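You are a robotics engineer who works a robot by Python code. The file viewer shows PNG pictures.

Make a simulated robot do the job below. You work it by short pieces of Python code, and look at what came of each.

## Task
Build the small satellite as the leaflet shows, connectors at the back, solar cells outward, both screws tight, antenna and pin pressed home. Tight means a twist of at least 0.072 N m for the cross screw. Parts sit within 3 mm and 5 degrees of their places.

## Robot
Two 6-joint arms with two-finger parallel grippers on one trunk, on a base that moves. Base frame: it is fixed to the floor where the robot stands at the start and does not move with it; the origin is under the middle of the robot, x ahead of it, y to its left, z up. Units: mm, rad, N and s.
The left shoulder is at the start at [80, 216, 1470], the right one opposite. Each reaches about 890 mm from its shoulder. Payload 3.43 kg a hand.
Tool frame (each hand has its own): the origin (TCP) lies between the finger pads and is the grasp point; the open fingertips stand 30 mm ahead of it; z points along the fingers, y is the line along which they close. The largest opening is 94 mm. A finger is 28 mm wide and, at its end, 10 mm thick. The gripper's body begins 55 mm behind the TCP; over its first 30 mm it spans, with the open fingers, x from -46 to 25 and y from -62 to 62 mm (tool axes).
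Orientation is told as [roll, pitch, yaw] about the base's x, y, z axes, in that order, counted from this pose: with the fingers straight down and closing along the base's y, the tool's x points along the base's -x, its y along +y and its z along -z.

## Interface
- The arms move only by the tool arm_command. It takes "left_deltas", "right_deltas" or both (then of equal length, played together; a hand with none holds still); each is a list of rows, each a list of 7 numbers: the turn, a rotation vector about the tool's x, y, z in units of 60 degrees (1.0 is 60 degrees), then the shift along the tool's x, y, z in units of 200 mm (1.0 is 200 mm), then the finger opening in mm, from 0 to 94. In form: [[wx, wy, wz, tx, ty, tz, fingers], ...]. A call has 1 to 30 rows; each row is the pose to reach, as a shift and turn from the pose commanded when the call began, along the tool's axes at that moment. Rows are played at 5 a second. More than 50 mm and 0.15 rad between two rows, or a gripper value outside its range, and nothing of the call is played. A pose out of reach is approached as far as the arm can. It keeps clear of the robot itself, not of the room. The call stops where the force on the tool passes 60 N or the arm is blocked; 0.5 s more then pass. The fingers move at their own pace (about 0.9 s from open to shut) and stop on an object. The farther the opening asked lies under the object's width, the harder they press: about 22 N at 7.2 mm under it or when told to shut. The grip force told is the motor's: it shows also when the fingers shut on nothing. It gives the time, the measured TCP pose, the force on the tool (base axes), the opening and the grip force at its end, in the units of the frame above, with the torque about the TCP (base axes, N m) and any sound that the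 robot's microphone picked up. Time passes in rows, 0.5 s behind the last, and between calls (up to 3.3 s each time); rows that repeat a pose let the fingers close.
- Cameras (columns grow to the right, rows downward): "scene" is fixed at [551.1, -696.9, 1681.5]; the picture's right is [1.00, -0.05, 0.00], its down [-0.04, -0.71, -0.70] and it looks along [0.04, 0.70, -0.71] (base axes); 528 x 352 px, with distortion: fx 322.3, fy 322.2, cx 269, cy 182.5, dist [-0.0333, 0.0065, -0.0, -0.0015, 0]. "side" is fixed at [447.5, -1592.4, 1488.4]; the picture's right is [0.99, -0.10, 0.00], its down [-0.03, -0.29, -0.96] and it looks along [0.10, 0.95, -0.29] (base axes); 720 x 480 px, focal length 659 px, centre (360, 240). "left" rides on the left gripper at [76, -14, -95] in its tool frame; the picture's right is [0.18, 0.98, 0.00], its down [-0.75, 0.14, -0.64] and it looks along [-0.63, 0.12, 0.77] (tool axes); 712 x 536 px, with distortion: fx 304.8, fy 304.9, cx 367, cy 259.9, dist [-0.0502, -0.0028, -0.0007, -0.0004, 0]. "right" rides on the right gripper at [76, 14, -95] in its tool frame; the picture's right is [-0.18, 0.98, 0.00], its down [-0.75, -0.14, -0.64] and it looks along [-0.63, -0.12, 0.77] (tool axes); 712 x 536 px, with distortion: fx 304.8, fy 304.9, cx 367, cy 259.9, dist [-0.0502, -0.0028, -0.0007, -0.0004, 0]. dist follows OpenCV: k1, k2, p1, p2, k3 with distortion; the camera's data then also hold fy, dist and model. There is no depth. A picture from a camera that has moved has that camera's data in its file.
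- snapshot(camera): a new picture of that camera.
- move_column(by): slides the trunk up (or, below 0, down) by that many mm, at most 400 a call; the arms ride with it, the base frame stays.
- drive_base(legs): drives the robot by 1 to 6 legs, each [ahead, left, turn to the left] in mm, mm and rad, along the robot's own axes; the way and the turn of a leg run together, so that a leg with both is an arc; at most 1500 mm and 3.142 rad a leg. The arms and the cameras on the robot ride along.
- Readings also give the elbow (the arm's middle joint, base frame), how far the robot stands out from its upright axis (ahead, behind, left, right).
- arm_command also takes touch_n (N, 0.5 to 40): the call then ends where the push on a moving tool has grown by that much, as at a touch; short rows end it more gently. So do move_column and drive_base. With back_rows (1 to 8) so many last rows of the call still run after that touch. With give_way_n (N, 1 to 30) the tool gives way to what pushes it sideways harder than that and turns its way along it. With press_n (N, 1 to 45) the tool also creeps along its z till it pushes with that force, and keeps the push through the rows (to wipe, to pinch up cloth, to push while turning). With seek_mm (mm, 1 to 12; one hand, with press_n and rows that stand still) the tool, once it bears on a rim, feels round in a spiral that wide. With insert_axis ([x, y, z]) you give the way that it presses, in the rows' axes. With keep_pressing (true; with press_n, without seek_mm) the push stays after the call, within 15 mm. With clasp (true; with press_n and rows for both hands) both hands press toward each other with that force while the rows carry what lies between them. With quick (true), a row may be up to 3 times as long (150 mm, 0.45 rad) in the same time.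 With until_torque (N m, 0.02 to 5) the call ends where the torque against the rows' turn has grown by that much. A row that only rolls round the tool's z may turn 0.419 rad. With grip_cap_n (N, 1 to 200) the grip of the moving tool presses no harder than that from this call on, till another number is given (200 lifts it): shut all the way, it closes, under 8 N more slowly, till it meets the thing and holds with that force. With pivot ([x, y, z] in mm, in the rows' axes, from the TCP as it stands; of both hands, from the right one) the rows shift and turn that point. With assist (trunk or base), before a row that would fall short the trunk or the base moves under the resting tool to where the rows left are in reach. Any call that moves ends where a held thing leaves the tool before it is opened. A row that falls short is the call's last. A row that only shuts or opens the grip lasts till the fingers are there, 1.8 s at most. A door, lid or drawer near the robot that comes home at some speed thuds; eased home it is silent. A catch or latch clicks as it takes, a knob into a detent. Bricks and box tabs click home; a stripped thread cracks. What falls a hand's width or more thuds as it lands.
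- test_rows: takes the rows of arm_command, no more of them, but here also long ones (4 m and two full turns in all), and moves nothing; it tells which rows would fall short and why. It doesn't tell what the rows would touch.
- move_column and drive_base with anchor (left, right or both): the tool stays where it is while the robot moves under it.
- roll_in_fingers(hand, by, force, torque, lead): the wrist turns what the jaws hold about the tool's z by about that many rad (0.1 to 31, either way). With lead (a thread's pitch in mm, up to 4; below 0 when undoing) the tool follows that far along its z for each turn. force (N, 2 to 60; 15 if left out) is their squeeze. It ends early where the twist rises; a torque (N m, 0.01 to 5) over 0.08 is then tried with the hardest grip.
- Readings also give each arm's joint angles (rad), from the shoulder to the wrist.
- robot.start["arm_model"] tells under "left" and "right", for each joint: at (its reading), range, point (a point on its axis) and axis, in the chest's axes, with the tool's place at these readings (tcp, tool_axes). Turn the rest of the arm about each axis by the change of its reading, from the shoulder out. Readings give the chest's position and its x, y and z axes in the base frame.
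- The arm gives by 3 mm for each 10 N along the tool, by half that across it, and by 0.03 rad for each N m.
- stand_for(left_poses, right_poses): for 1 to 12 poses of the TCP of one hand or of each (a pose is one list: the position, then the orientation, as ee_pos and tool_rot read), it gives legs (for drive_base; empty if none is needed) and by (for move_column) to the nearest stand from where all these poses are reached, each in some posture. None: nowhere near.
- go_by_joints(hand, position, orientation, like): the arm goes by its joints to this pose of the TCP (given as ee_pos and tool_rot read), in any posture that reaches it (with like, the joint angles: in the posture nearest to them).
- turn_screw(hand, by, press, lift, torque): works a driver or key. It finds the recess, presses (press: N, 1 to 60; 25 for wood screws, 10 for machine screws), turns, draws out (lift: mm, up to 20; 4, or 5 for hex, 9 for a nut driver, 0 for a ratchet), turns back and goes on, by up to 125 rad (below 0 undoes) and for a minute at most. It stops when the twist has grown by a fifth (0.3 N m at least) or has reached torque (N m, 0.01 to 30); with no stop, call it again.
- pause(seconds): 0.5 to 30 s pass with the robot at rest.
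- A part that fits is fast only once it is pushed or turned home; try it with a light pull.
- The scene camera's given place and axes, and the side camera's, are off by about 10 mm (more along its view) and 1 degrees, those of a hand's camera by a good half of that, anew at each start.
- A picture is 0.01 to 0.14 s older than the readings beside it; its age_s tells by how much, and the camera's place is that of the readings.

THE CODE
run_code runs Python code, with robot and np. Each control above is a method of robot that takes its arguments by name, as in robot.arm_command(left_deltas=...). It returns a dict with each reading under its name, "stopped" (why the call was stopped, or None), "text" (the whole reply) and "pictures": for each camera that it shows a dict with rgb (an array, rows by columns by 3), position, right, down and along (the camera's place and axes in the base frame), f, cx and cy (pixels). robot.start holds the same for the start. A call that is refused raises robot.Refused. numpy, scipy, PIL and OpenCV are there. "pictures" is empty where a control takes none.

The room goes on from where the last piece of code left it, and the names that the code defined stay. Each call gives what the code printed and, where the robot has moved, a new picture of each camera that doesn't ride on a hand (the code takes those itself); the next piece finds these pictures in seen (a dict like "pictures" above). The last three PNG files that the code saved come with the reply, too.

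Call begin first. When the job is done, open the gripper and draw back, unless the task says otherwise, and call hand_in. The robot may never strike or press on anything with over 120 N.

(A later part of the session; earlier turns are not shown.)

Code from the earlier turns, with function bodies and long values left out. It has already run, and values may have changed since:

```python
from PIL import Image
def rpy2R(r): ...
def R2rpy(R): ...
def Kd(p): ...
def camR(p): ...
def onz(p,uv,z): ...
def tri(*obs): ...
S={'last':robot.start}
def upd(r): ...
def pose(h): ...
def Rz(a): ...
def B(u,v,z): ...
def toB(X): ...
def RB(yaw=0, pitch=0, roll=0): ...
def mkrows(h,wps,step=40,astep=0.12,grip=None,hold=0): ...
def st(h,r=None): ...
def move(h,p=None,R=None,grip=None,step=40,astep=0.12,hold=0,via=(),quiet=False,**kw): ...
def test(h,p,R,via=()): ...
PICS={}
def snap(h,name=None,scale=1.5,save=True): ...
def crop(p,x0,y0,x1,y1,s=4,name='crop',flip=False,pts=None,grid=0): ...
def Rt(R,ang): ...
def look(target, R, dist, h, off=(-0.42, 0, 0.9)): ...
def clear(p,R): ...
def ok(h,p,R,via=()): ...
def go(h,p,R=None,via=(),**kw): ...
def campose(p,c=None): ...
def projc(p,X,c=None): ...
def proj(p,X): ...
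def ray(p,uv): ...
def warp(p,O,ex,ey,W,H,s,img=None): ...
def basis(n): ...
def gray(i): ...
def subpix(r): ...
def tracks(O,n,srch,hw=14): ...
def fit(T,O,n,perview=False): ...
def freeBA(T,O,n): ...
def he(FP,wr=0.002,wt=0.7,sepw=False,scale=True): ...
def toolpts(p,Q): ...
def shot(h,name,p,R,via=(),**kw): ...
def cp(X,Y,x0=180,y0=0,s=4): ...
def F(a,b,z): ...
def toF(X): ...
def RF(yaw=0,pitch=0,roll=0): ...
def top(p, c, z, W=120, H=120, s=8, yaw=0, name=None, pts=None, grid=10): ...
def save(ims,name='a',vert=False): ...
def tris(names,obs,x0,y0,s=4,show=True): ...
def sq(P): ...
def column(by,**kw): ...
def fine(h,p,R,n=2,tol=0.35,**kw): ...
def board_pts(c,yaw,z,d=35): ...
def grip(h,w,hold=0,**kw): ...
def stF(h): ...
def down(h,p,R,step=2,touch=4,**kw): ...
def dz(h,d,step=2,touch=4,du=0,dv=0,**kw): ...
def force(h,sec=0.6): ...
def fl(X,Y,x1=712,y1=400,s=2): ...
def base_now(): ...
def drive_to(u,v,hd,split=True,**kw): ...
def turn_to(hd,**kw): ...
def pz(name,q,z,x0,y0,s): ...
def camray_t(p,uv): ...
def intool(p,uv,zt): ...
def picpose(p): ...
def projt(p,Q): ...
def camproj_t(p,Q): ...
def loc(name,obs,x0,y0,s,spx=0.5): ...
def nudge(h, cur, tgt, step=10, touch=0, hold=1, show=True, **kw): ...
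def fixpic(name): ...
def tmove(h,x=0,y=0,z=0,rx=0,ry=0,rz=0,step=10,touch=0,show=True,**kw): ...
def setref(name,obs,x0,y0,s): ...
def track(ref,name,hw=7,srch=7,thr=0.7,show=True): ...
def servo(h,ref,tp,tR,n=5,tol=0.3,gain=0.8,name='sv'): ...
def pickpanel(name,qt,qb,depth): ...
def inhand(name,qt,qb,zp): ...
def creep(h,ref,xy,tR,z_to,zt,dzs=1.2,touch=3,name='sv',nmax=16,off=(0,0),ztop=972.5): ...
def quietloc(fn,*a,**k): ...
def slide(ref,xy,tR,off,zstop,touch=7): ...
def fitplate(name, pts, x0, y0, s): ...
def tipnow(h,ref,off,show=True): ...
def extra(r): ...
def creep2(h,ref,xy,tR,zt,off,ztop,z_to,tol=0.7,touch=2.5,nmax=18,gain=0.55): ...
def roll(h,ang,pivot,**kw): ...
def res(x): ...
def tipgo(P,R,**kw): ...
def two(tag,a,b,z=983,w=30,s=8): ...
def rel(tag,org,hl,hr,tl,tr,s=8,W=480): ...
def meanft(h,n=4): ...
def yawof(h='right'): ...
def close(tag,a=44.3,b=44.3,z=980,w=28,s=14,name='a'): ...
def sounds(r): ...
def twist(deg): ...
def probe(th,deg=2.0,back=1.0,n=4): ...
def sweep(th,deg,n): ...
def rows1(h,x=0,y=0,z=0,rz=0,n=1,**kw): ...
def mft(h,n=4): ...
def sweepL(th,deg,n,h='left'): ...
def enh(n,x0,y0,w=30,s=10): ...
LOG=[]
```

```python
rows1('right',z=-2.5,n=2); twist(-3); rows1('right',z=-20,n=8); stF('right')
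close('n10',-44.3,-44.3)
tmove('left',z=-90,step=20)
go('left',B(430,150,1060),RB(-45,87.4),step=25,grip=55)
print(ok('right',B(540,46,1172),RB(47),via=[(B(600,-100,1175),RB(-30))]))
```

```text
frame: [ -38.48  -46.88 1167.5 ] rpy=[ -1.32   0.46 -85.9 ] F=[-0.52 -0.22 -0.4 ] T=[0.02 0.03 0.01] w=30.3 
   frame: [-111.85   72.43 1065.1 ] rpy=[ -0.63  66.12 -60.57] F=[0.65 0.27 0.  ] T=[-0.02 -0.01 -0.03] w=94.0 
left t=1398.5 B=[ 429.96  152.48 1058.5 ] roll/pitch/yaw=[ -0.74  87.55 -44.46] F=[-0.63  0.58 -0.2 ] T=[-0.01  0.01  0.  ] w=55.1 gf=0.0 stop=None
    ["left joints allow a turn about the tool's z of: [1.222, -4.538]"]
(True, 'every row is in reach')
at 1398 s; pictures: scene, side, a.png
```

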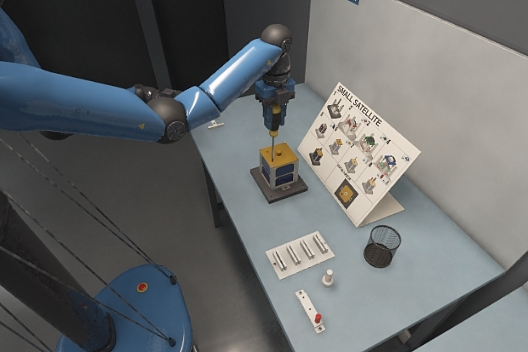

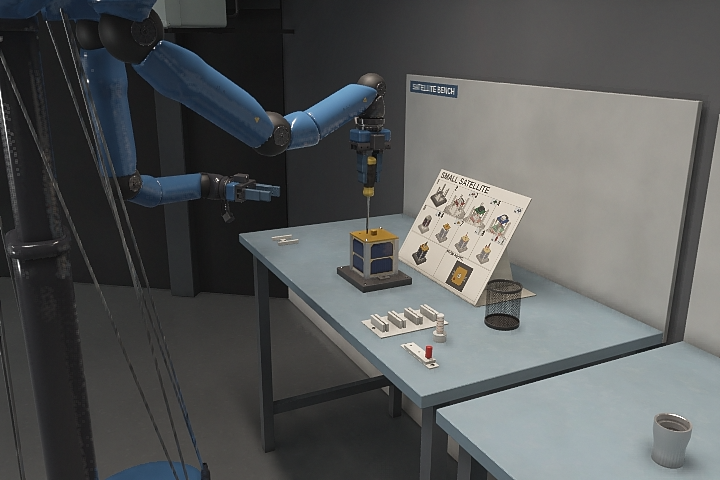

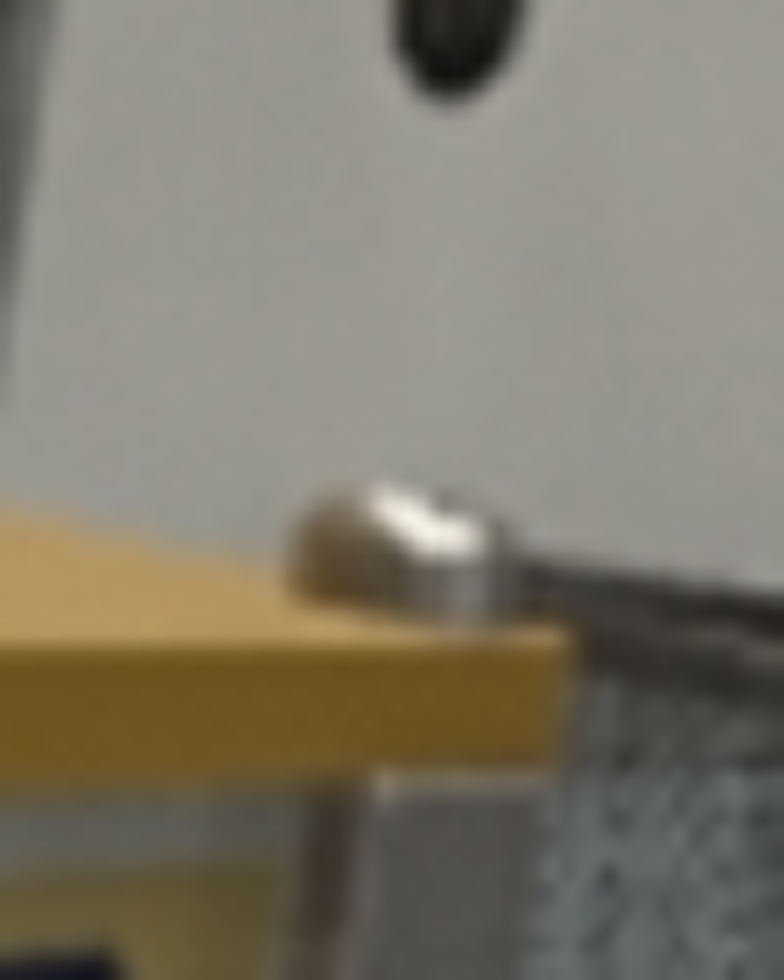

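```python
go('right',B(540,46,1172),RB(47),via=[(B(600,-100,1175),RB(-30))],step=25,astep=0.1)
go('right',B(540,46,1090),RB(47),step=20,hold=1)
pr,Rr=pose('right')
Rl=RB(-44,87.4); c=pr+Rr@[1,-0.5,53]
go('left',c-Rl@[0,0,19.7+55],Rl,step=20,hold=1)
upd(robot.pause(seconds=0.5))
snap('left','b0',save=False); snap('right','b0r',save=False)
crop('b0',200,50,540,400,3,'a',pts=np.vstack([camproj_t(PICS['b0'],[[x,0,74.7] for x in (-20,0,14.6,60)])]))
crop('b0r',180,50,540,400,2.8,'b')
```

```text
right t=1403.8 B=[ 540.88   45.15 1172.3 ] roll/pitch/yaw=[ 0.23  0.23 46.98] F=[-0.48 -0.13 -0.5 ] T=[-0.   -0.03 -0.03] w=30.3 gf=22.1 stop=None
    ["right joints allow a turn about the tool's z of: [3.142, -2.793]"]
right t=1405.2 B=[ 536.37   44.95 1090.8 ] roll/pitch/yaw=[-0.34 -0.29 46.93] F=[-0.3 -0.2 -1. ] T=[-0.02  0.01  0.01] w=30.3 gf=21.5 stop=None
    ["right joints allow a turn about the tool's z of: [3.142, -2.793]"]
left t=1406.7 B=[ 482.16   93.51 1040.3 ] roll/pitch/yaw=[ -3.44  87.49 -40.45] F=[-0.89 -0.07  0.4 ] T=[-0.   -0.01 -0.01] w=55.1 gf=0.1 stop=None
    ["left joints allow a turn about the tool's z of: [1.222, -4.712]"]
at 1407 s; pictures: scene, side, a.png, b.png
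```

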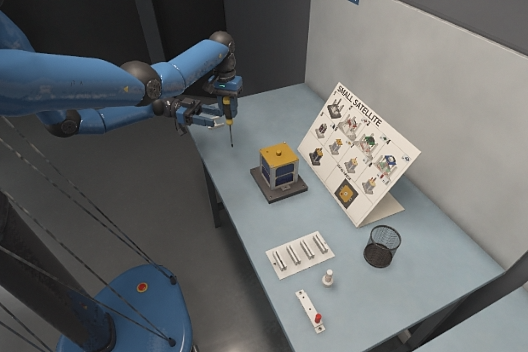

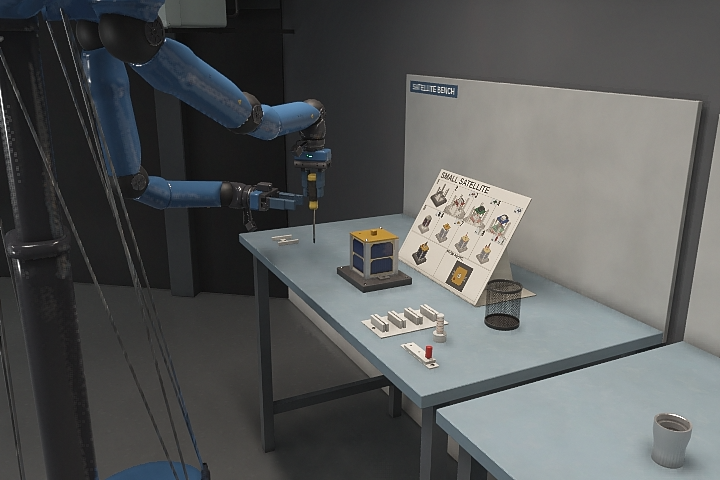

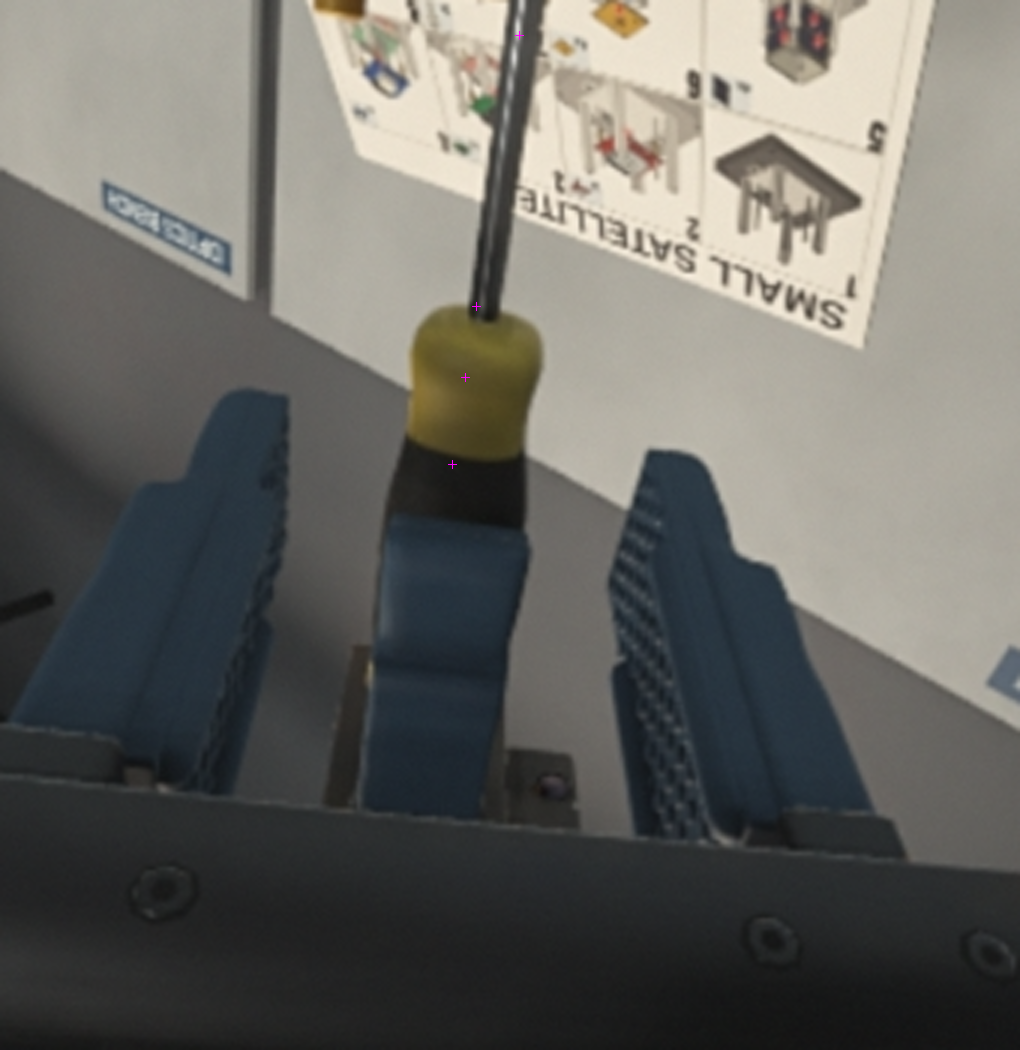

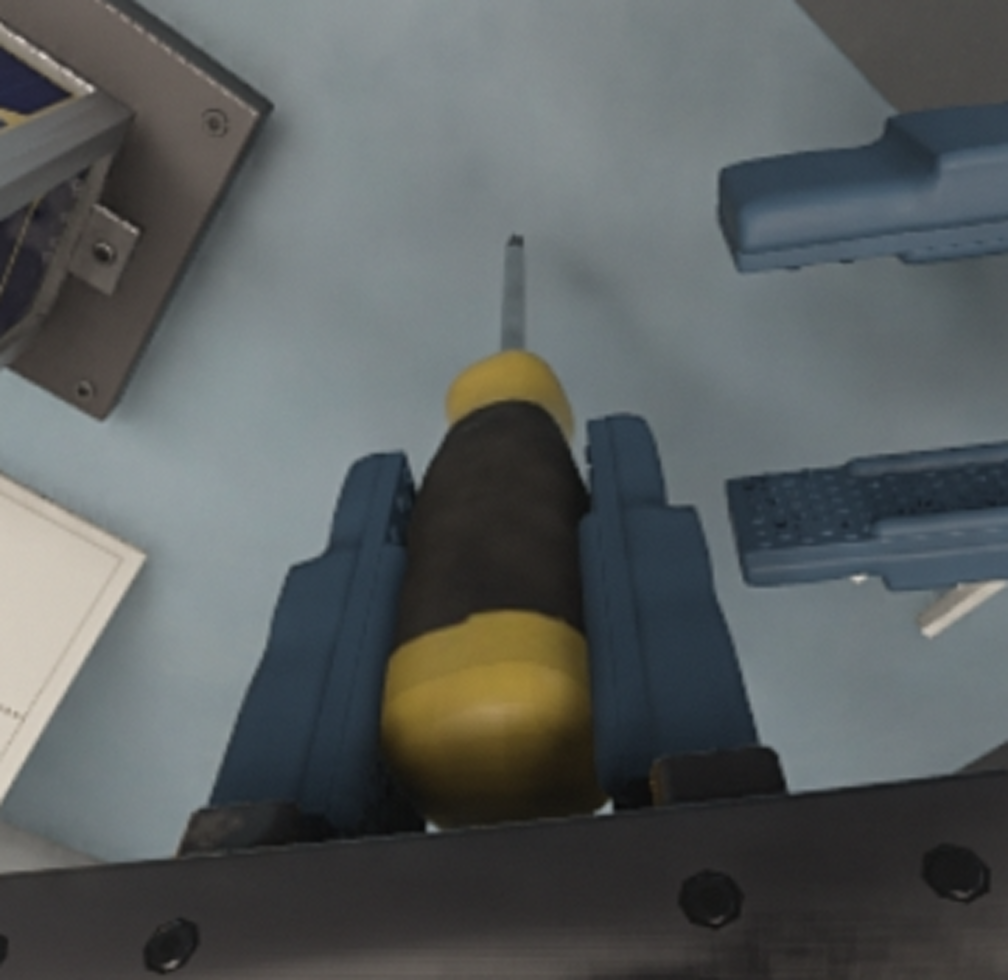

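```python
tmove('left',y=2,z=55,step=8,touch=4)
snap('left','b1',save=False); snap('right','b1r',save=False)
crop('b1',200,100,540,400,3,'a',pts=camproj_t(PICS['b1'],[[14.6,0,20]]))
crop('b1r',180,50,540,400,2.8,'b')
pr,Rr=pose('right'); pl,Rl=pose('left'); print('right tcp in left tool',(pr-pl)@Rl)
```

```text
frame: [-118.64  184.59 1037.4 ] rpy=[ -3.09  87.55 -39.49] F=[0.42 1.02 0.  ] T=[ 0.01 -0.    0.03] w=55.1 
right tcp in left tool [-53.93  -0.45  16.  ]
at 1410 s; pictures: scene, side, a.png, b.png
```

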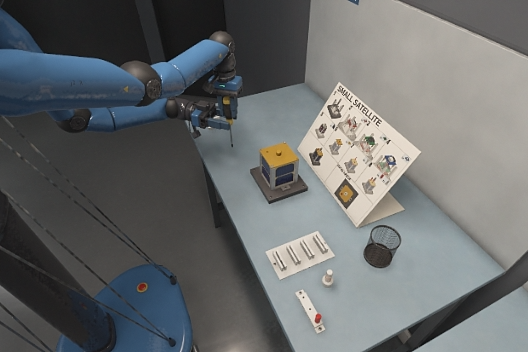

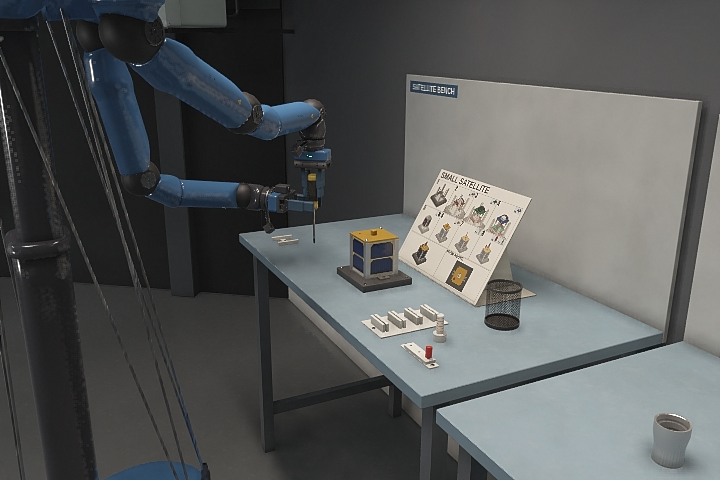

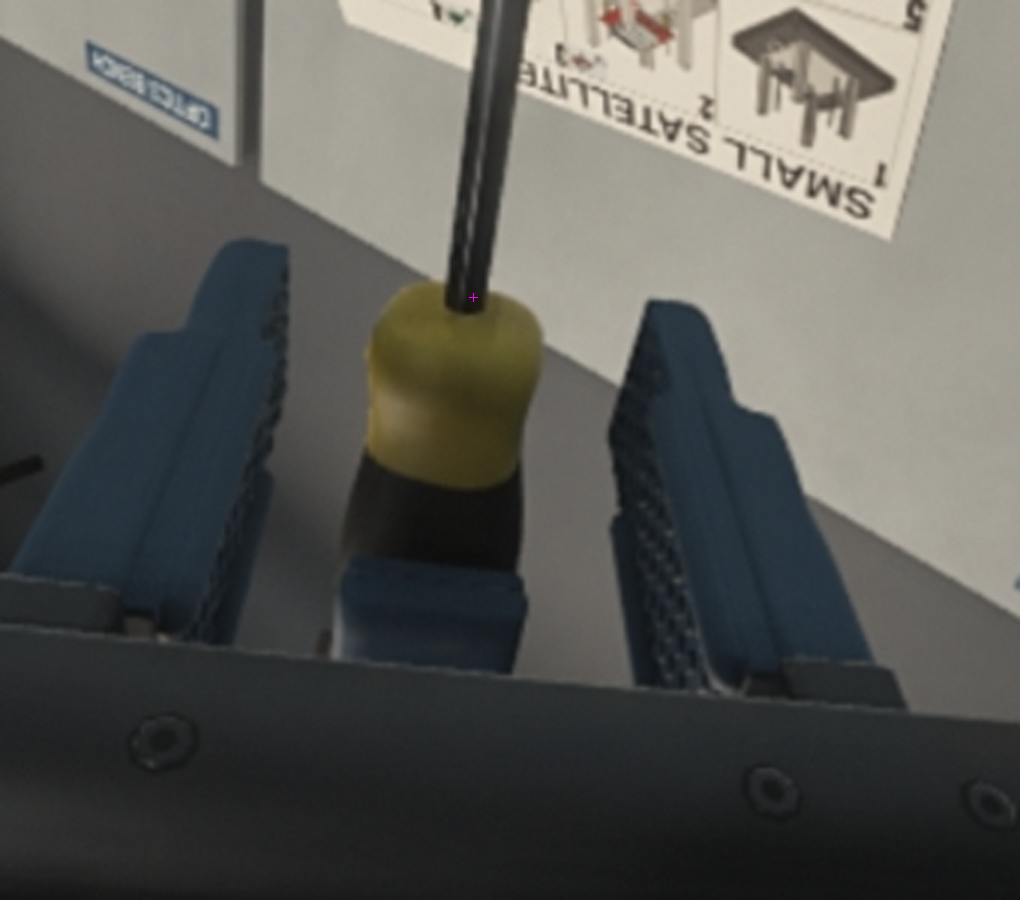

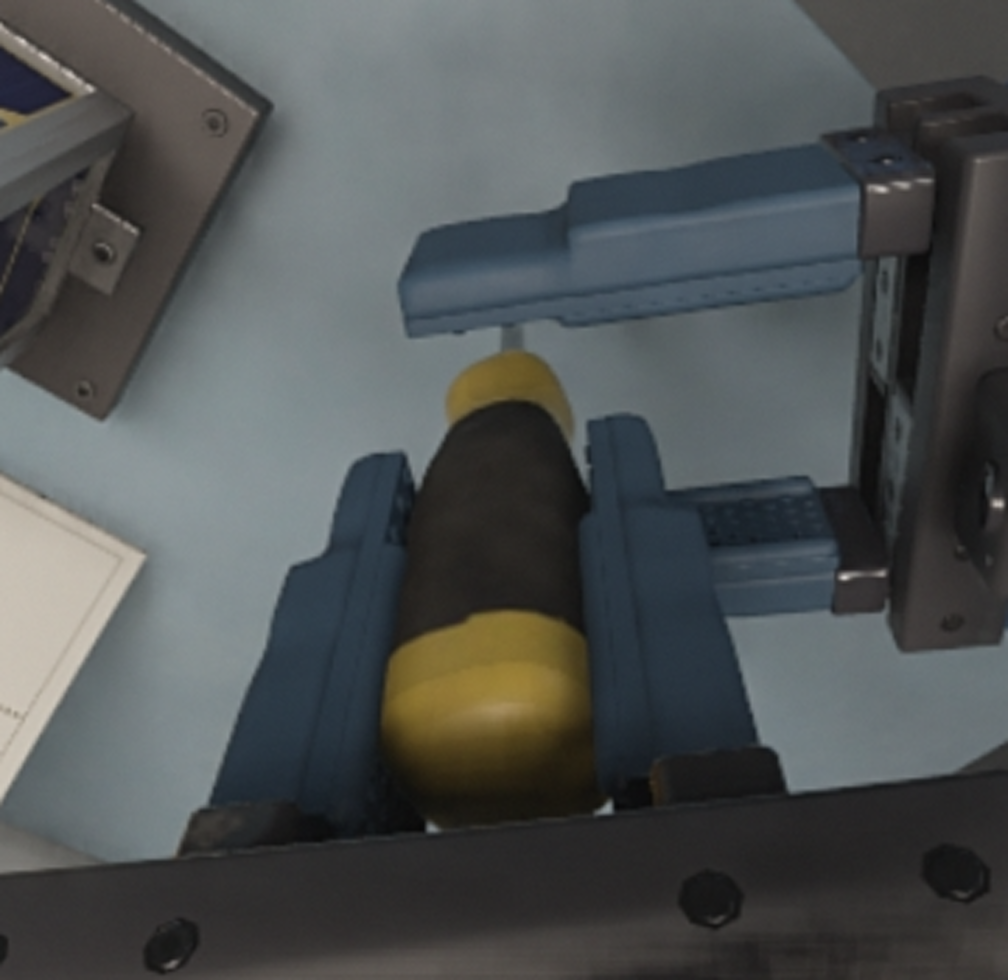

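```python
rows1('left',y=-0.7,z=-3,n=2)
grip('left',0,hold=2); st('right')
assert 24<S['last']['left_grip_width']<30 and S['last']['left_grasp_force']>18
snap('left','b2',save=False)
grip('right',52,hold=1); st('left')
tmove('right',z=-80,step=15); st('right')
snap('left','b3',save=False)
crop('b2',200,100,540,400,2.5,'a',pts=camproj_t(PICS['b2'],[[14.6,0,20]])); crop('b3',200,100,540,400,2.5,'b',pts=camproj_t(PICS['b2'],[[14.6,0,20]]))
```

```text
left t=1412.2 B=[ 521.15   59.75 1037.3 ] roll/pitch/yaw=[  0.    87.43 -43.66] F=[-0.67 -0.59  1.6 ] T=[ 0.04 -0.04  0.01] w=27.3 gf=22.1 stop=None
right t=1412.2 B=[ 536.29   44.77 1089.6 ] roll/pitch/yaw=[-0.29 -0.06 46.81] F=[ 0.39  1.46 -1.9 ] T=[ 0.09 -0.04 -0.05] w=30.3 gf=22.2 stop=None
right t=1413.4 B=[ 536.77   44.36 1091.  ] roll/pitch/yaw=[-0.17 -0.   46.98] F=[-0.2  0.3 -0.6] T=[-0.   -0.01  0.05] w=51.8 gf=0.0 stop=None
left t=1413.4 B=[ 520.83   59.77 1037.1 ] roll/pitch/yaw=[  0.06  87.38 -43.95] F=[-0.04 -0.63  0.3 ] T=[0.01 0.06 0.  ] w=27.2 gf=22.2 stop=None
   frame: [-103.04  172.24 1171.6 ] rpy=[-0.17 -0.   48.23] F=[-0.2  0.3  0.2] T=[ 0.01 -0.01  0.  ] w=51.8 
right t=1415.1 B=[ 538.74   44.95 1171.6 ] roll/pitch/yaw=[-0.17 -0.   46.98] F=[-0.2  0.3  0.2] T=[ 0.01 -0.01  0.  ] w=51.8 gf=0.0 stop=None
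at 1415 s; pictures: scene, side, a.png, b.png
```

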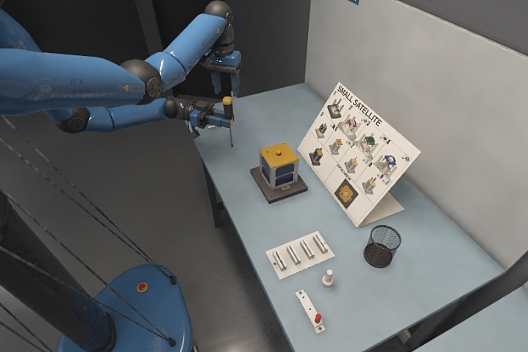

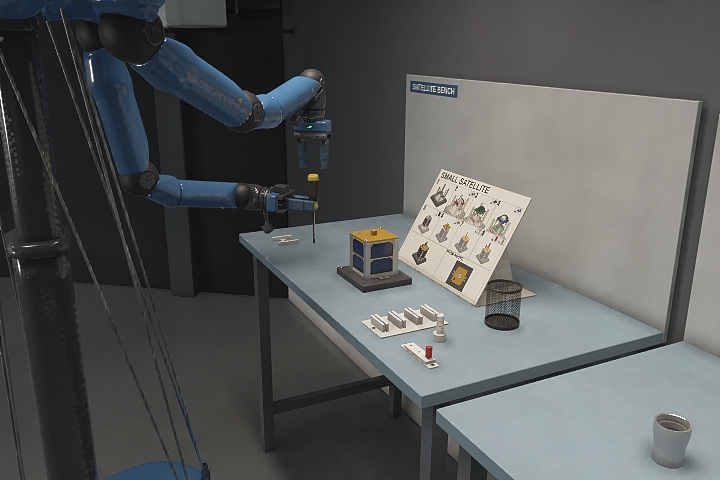

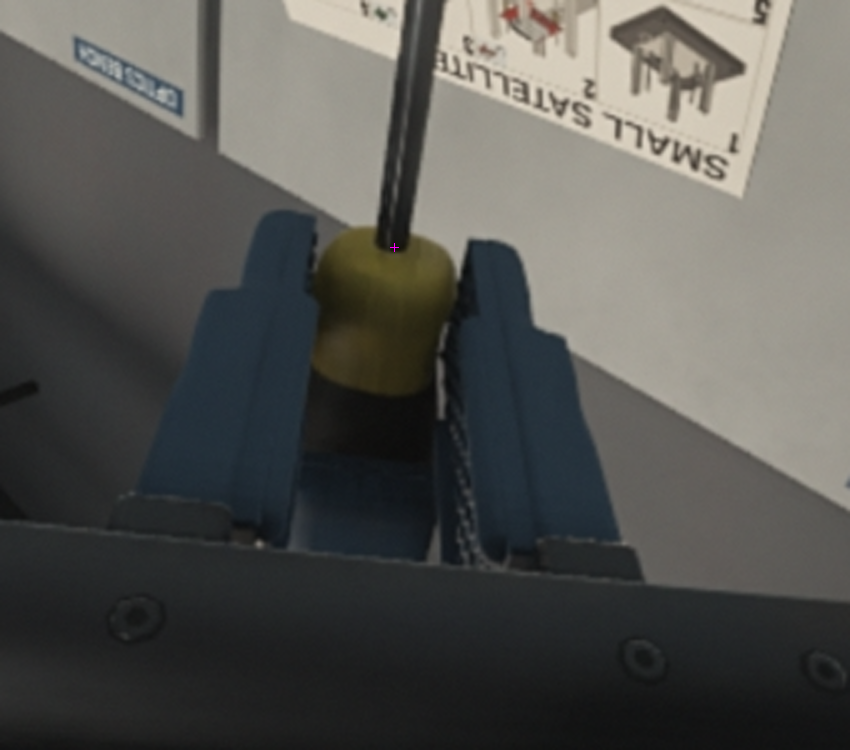

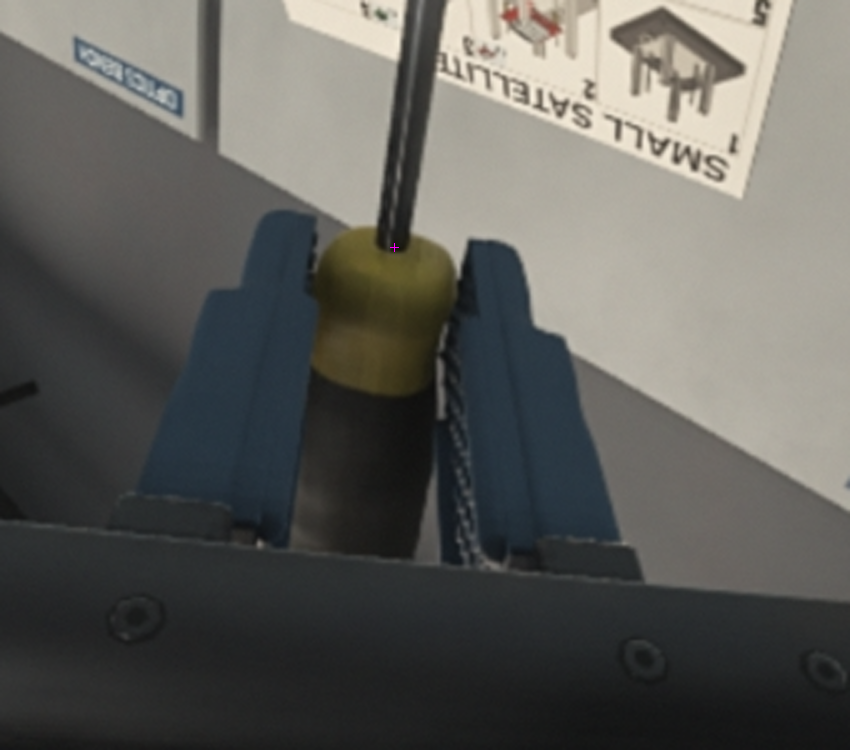

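```python
go('right',B(445,-467,1242),RB(0,55),via=[(B(550,-20,1195),RB(35,8)),(B(545,-250,1225),RB(10,35))],step=35,grip=60)
go('left',B(601,80,1045),RB(-2),via=[(B(560,80,1060),RB(-20,45))],step=25,astep=0.08)
drive_to(250.6,-111.8,0)
snap('left','b4',save=False); crop('b4',100,0,640,400,2,'a')
```

```text
right t=1419.0 B=[ 445.03 -468.69 1241.2 ] roll/pitch/yaw=[-0.11 54.77  0.29] F=[ 0.04  0.09 -0.4 ] T=[ 0.   -0.02 -0.04] w=59.9 gf=0.1 stop=None
    ["right joints allow a turn about the tool's z of: [3.316, -2.618]"]
left t=1423.9 B=[ 600.67   79.07 1046.5 ] roll/pitch/yaw=[ 0.29 -0.06 -1.83] F=[ 0.5 -0.1 -0.8] T=[ 0.01  0.01 -0.03] w=27.2 gf=21.9 stop=None
    ["left joints allow a turn about the tool's z of: [2.967, -2.967]"]
base [ 247.4 -107.1   -0.1] None
left t=1427.3 B=[ 912.01   80.29 1044.9 ] roll/pitch/yaw=[ 0.17  0.06 -1.66] F=[-0.01  0.76 -1.  ] T=[-0.05  0.02  0.01] w=27.2 gf=21.4 stop=None
right t=1427.3 B=[ 756.7  -466.41 1241.4 ] roll/pitch/yaw=[-0.11 54.66  0.4 ] F=[-0.24  0.21  0.2 ] T=[0.02 0.   0.01] w=59.9 gf=0.0 stop=None
at 1427 s; pictures: scene, side, a.png
```

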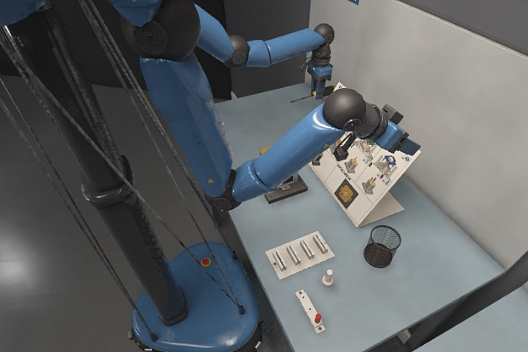

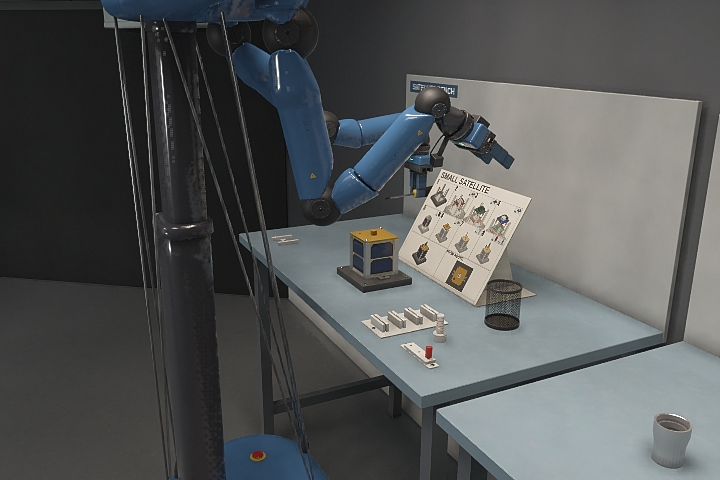

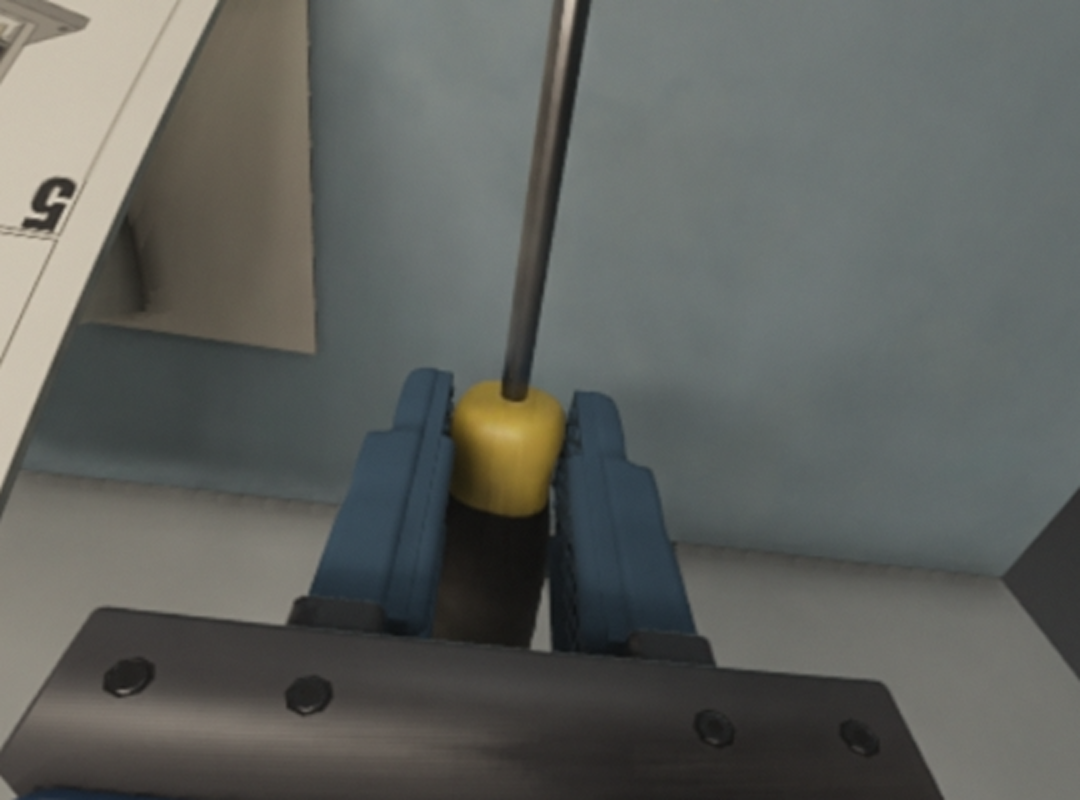

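```python
column(-96)
go('left',B(912.5,80.4,897),RB(-2),step=15)
r=move('left',B(912.5,80.4,880),RB(-2),step=2,touch_n=2.5)
mft('left',3)
```

```text
chest [272.2, -6.2, 1405.3] None
left t=1430.3 B=[912.46  82.16 895.6 ] roll/pitch/yaw=[ 0.17 -0.17 -2.29] F=[ 0.28  0.42 -0.3 ] T=[ 0.02 -0.04  0.  ] w=27.2 gf=22.3 stop=None
    ["left joints allow a turn about the tool's z of: [2.967, -2.967]"]
left t=1432.5 B=[911.95  79.35 884.4 ] roll/pitch/yaw=[ 0.    0.34 -1.83] F=[ 0.45  0.57 -0.7 ] T=[-0.01 -0.08  0.02] w=27.2 gf=22.0 stop=stopped in row 8 (left hand): the force on the tool changed by as much as was asked; the commanded pose now lies on the row's line, as far along as the tool got
    ["left joints allow a turn about the tool's z of: [2.967, -2.967]", "stopped in row 8 (left hand): the force on the tool changed by as much as was asked; the commanded pose now lies on the row's line, as far along as the tool got"]
yaw -1.83 z 884.4 Ftool [ 0.4 -0.6 -0.1] Tz -0.010 sd 0.008 w 27.2 gf 21.8
at 1434 s; pictures: scene, side
```

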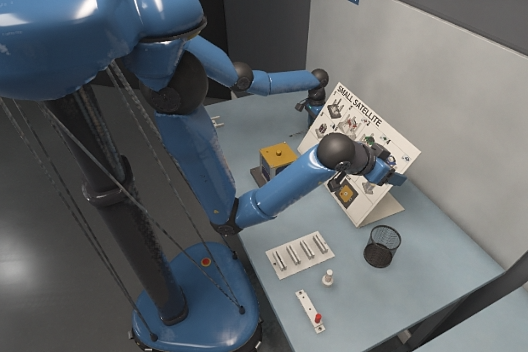

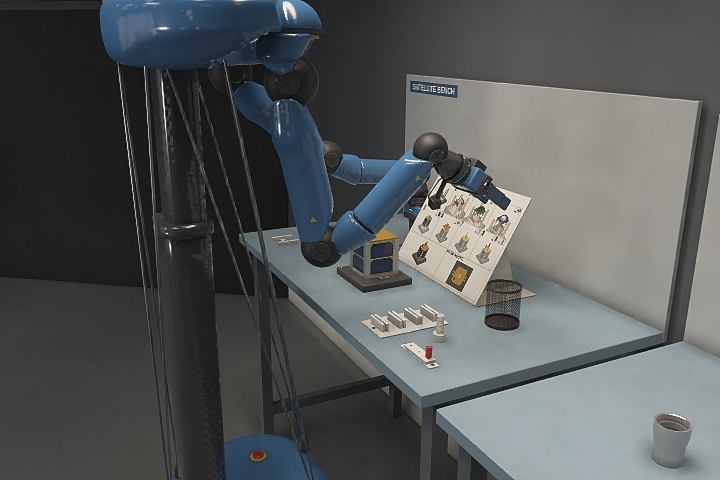

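```python
rows1('left',z=1.0); mft('left',2)
grip('left',50,hold=1)
shot('left','b5',PICS['d2']['tcp'],PICS['d2']['R'],step=15)
ims=[]
for n in ('d2','b5'):
    crop(n,260,0,460,330,2.8,'a'); ims.append(np.array(Image.open('a.png')))
Image.fromarray(np.hstack(ims)).save('a.png')
```

```text
yaw -1.78 z 884.4 Ftool [ 0.8  0.2 -1.3] Tz -0.015 sd 0.015 w 27.2 gf 22.3
left t=1436.4 B=[912.05  79.09 884.1 ] roll/pitch/yaw=[ 0.23 -0.11 -1.72] F=[ 0.15 -0.17  0.6 ] T=[0.02 0.02 0.  ] w=50.2 gf=0.0 stop=None
left t=1438.5 B=[909.93  80.5  958.3 ] roll/pitch/yaw=[-0.17 -0.29 -2.29] F=[-0.22  0.52 -0.1 ] T=[ 0.03 -0.01  0.03] w=50.2 gf=0.0 stop=None
at 1439 s; pictures: scene, side, a.png
```

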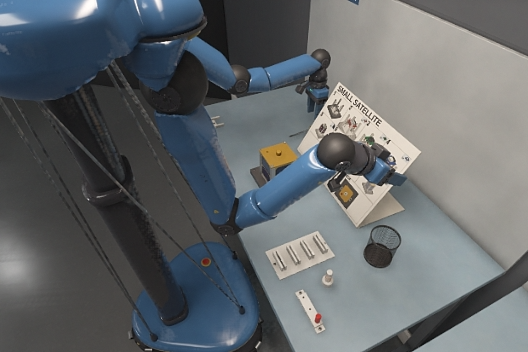

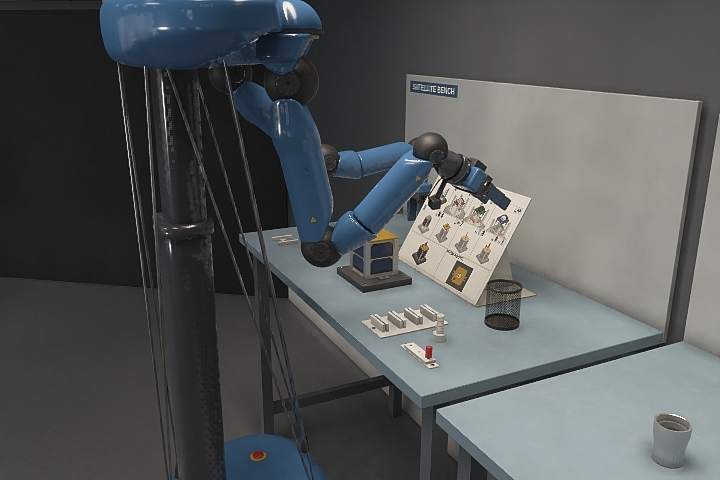

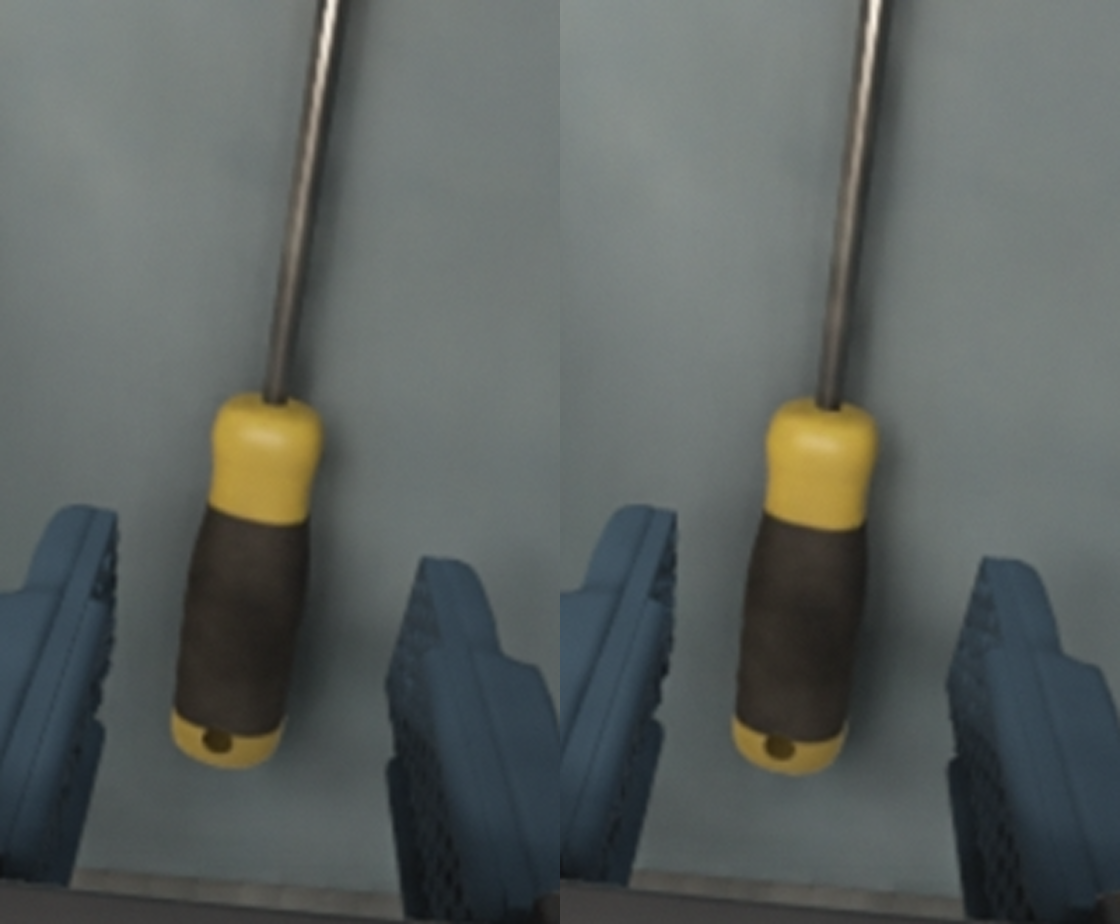

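```python
go('left',B(800,170,1060),RB(-30,30),via=[(B(900,100,1010),RB(-5,5))],step=30,grip=94)
column(96)
drive_to(90,-111,0)
shot('right','e0',B(760,-385,1030),RB(0,35),grip=94,via=[(B(700,-420,1150),RB(0,45))])
crop('e0',150,0,600,340,2.4,'a',flip=True)
```

```text
left t=1440.6 B=[ 798.46  171.51 1061.8 ] roll/pitch/yaw=[  0.17  30.19 -30.31] F=[-0.27 -0.65  0.4 ] T=[ 0.02 -0.01  0.03] w=94.1 gf=0.1 stop=None
    ["left joints allow a turn about the tool's z of: [2.269, -3.491]"]
chest [272.5, -6.0, 1501.9] None
base [  87.1 -112.     0.5] None
left t=1444.3 B=[ 636.63  168.41 1157.5 ] roll/pitch/yaw=[  0.29  30.08 -29.85] F=[-0.71 -0.68 -0.3 ] T=[ 0.04 -0.02  0.02] w=94.1 gf=0.0 stop=None
right t=1444.3 B=[ 593.74 -468.3  1243.1 ] roll/pitch/yaw=[-0.11 54.89  0.63] F=[-0.87  0.79  0.  ] T=[ 0.02  0.01 -0.01] w=59.9 gf=0.2 stop=None
right t=1446.9 B=[ 763.6  -384.92 1026.9 ] roll/pitch/yaw=[ 0.23 34.89  0.06] F=[ 0.23 -0.75  0.  ] T=[-0.   -0.05  0.03] w=93.9 gf=0.2 stop=None
at 1447 s; pictures: scene, side, a.png
```

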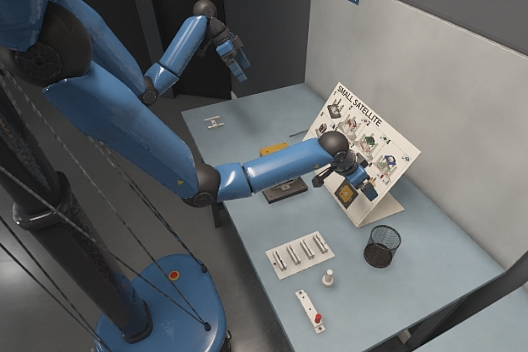

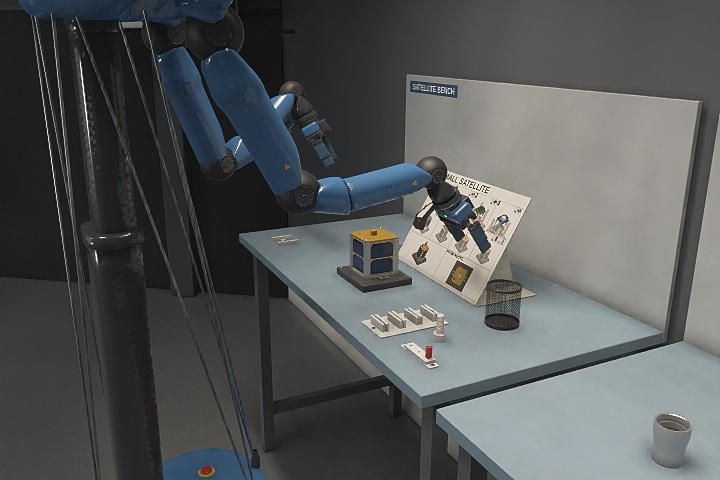

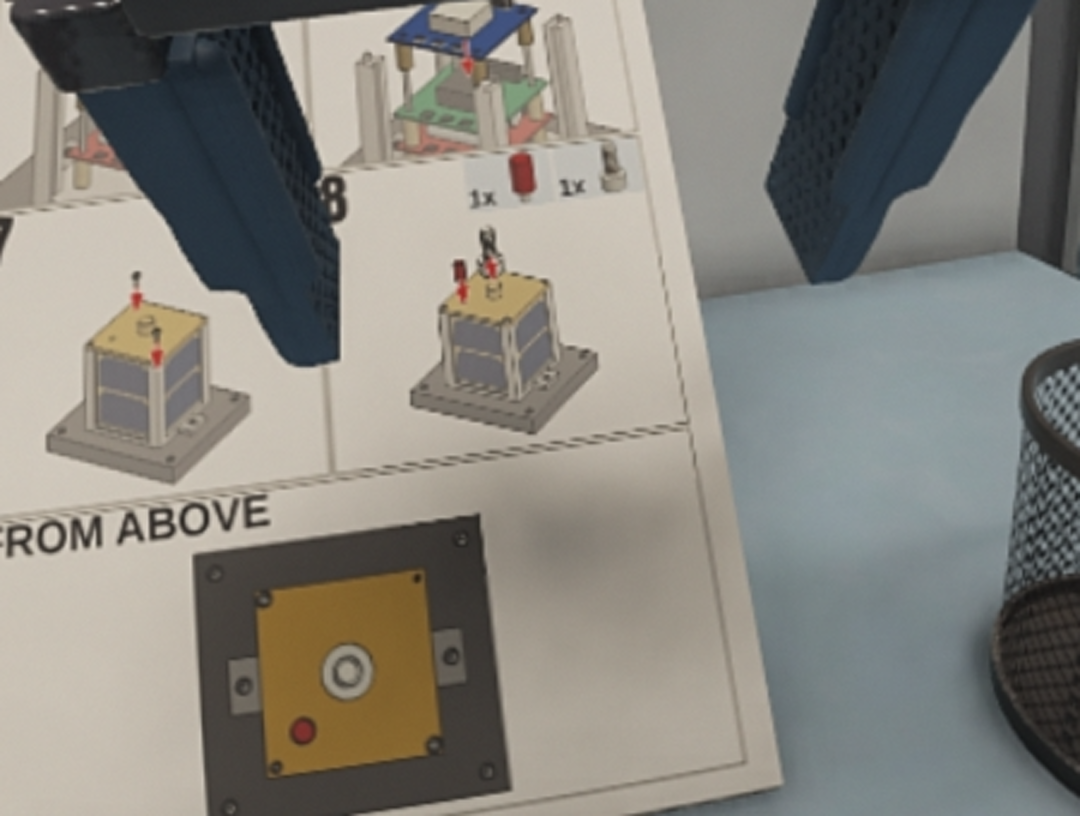

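```python
shot('right','p0',B(498.3,-619.8,945),RB(-70),via=[(B(650,-450,1030),RB(0,15)),(B(520,-600,1000),RB(-30,0))],grip=32)
shot('right','p1',B(498.3,-619.8,945),RB(0))
ims=[]
for n in ('p0','p1'):
    crop(n,310,130,410,260,6,'a',pts=np.vstack([proj(PICS[n],B(498.3,-619.8,z)) for z in (884.8,860)])); ims.append(np.array(Image.open('a.png')))
Image.fromarray(np.hstack(ims)).save('a.png')
```

```text
right t=1451.0 B=[ 496.13 -619.76  946.9 ] roll/pitch/yaw=[ -0.     0.11 -70.13] F=[ 0.9  0.6 -0.3] T=[ 0.04 -0.02 -0.04] w=32.1 gf=0.1 stop=None
right t=1454.1 B=[ 499.69 -620.04  945.1 ] roll/pitch/yaw=[ 0.11 -0.   -0.17] F=[-0.02  0.22  0.6 ] T=[-0.03 -0.01 -0.01] w=32.1 gf=0.0 stop=None
at 1454 s; pictures: scene, side, a.png
```

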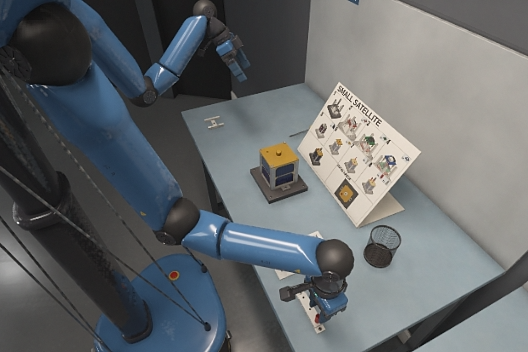

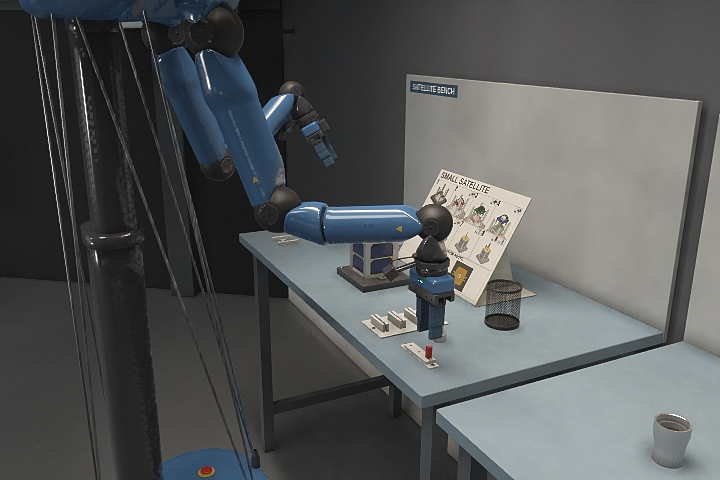

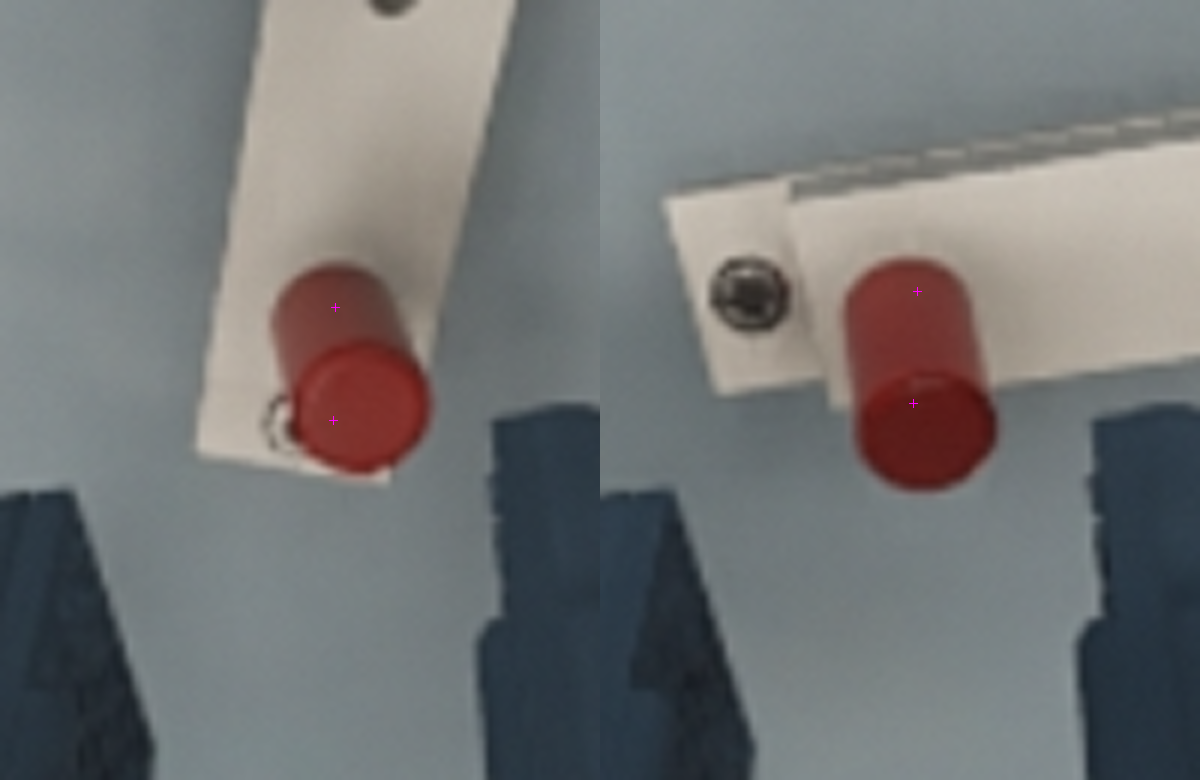

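```python
o=tris(['p0','p1'],{'top':[(361,406),(326,430)],'foot':[(337,320),(308,316)]},310,130,6)
v=o['top']-o['foot']; print(v, np.degrees(np.arctan2(np.hypot(v[0],v[1]),v[2])), np.degrees(np.arctan2(v[1],v[0])))
print(np.linalg.norm(pz('p1',(255,430),o['top'][2],310,130,6)-pz('p1',(398,425),o['top'][2],310,130,6)))
```

```text
top [ 501.16 -618.72  884.17] [0.6, 0.6]
foot [ 499.02 -620.42  862.92] [0.7, 0.7]
[ 2.15  1.7  21.25] 7.337416555709162 38.352903846366736
13.717302497244305
at 1454 s; pictures: none, as the robot has not moved
```

```python
go('right',B(499,-620.4,925),RB(-52),step=15)
move('right',B(499,-620.4,898),RB(-52),step=5,touch_n=3); upd(robot.pause(seconds=0.5))
snap('right','p2',save=False)
crop('p2',300,160,420,300,7,'a',pts=camproj_t(PICS['p2'],[[0,0,13.8],[0,0,35]]))
```

```text
right t=1456.0 B=[ 499.01 -621.16  925.  ] roll/pitch/yaw=[  0.    -0.11 -51.97] F=[-0.17 -0.15 -0.1 ] T=[ 0.01 -0.    0.01] w=32.1 gf=0.0 stop=None
    ["right joints allow a turn about the tool's z of: [2.793, -3.142]"]
right t=1457.7 B=[ 498.47 -619.32  899.9 ] roll/pitch/yaw=[ -0.23   0.23 -51.85] F=[ 0.75  0.77 -0.1 ] T=[-0.01  0.01  0.  ] w=32.1 gf=0.0 stop=None
    ["right joints allow a turn about the tool's z of: [2.793, -3.142]"]
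at 1458 s; pictures: scene, side, a.png
```

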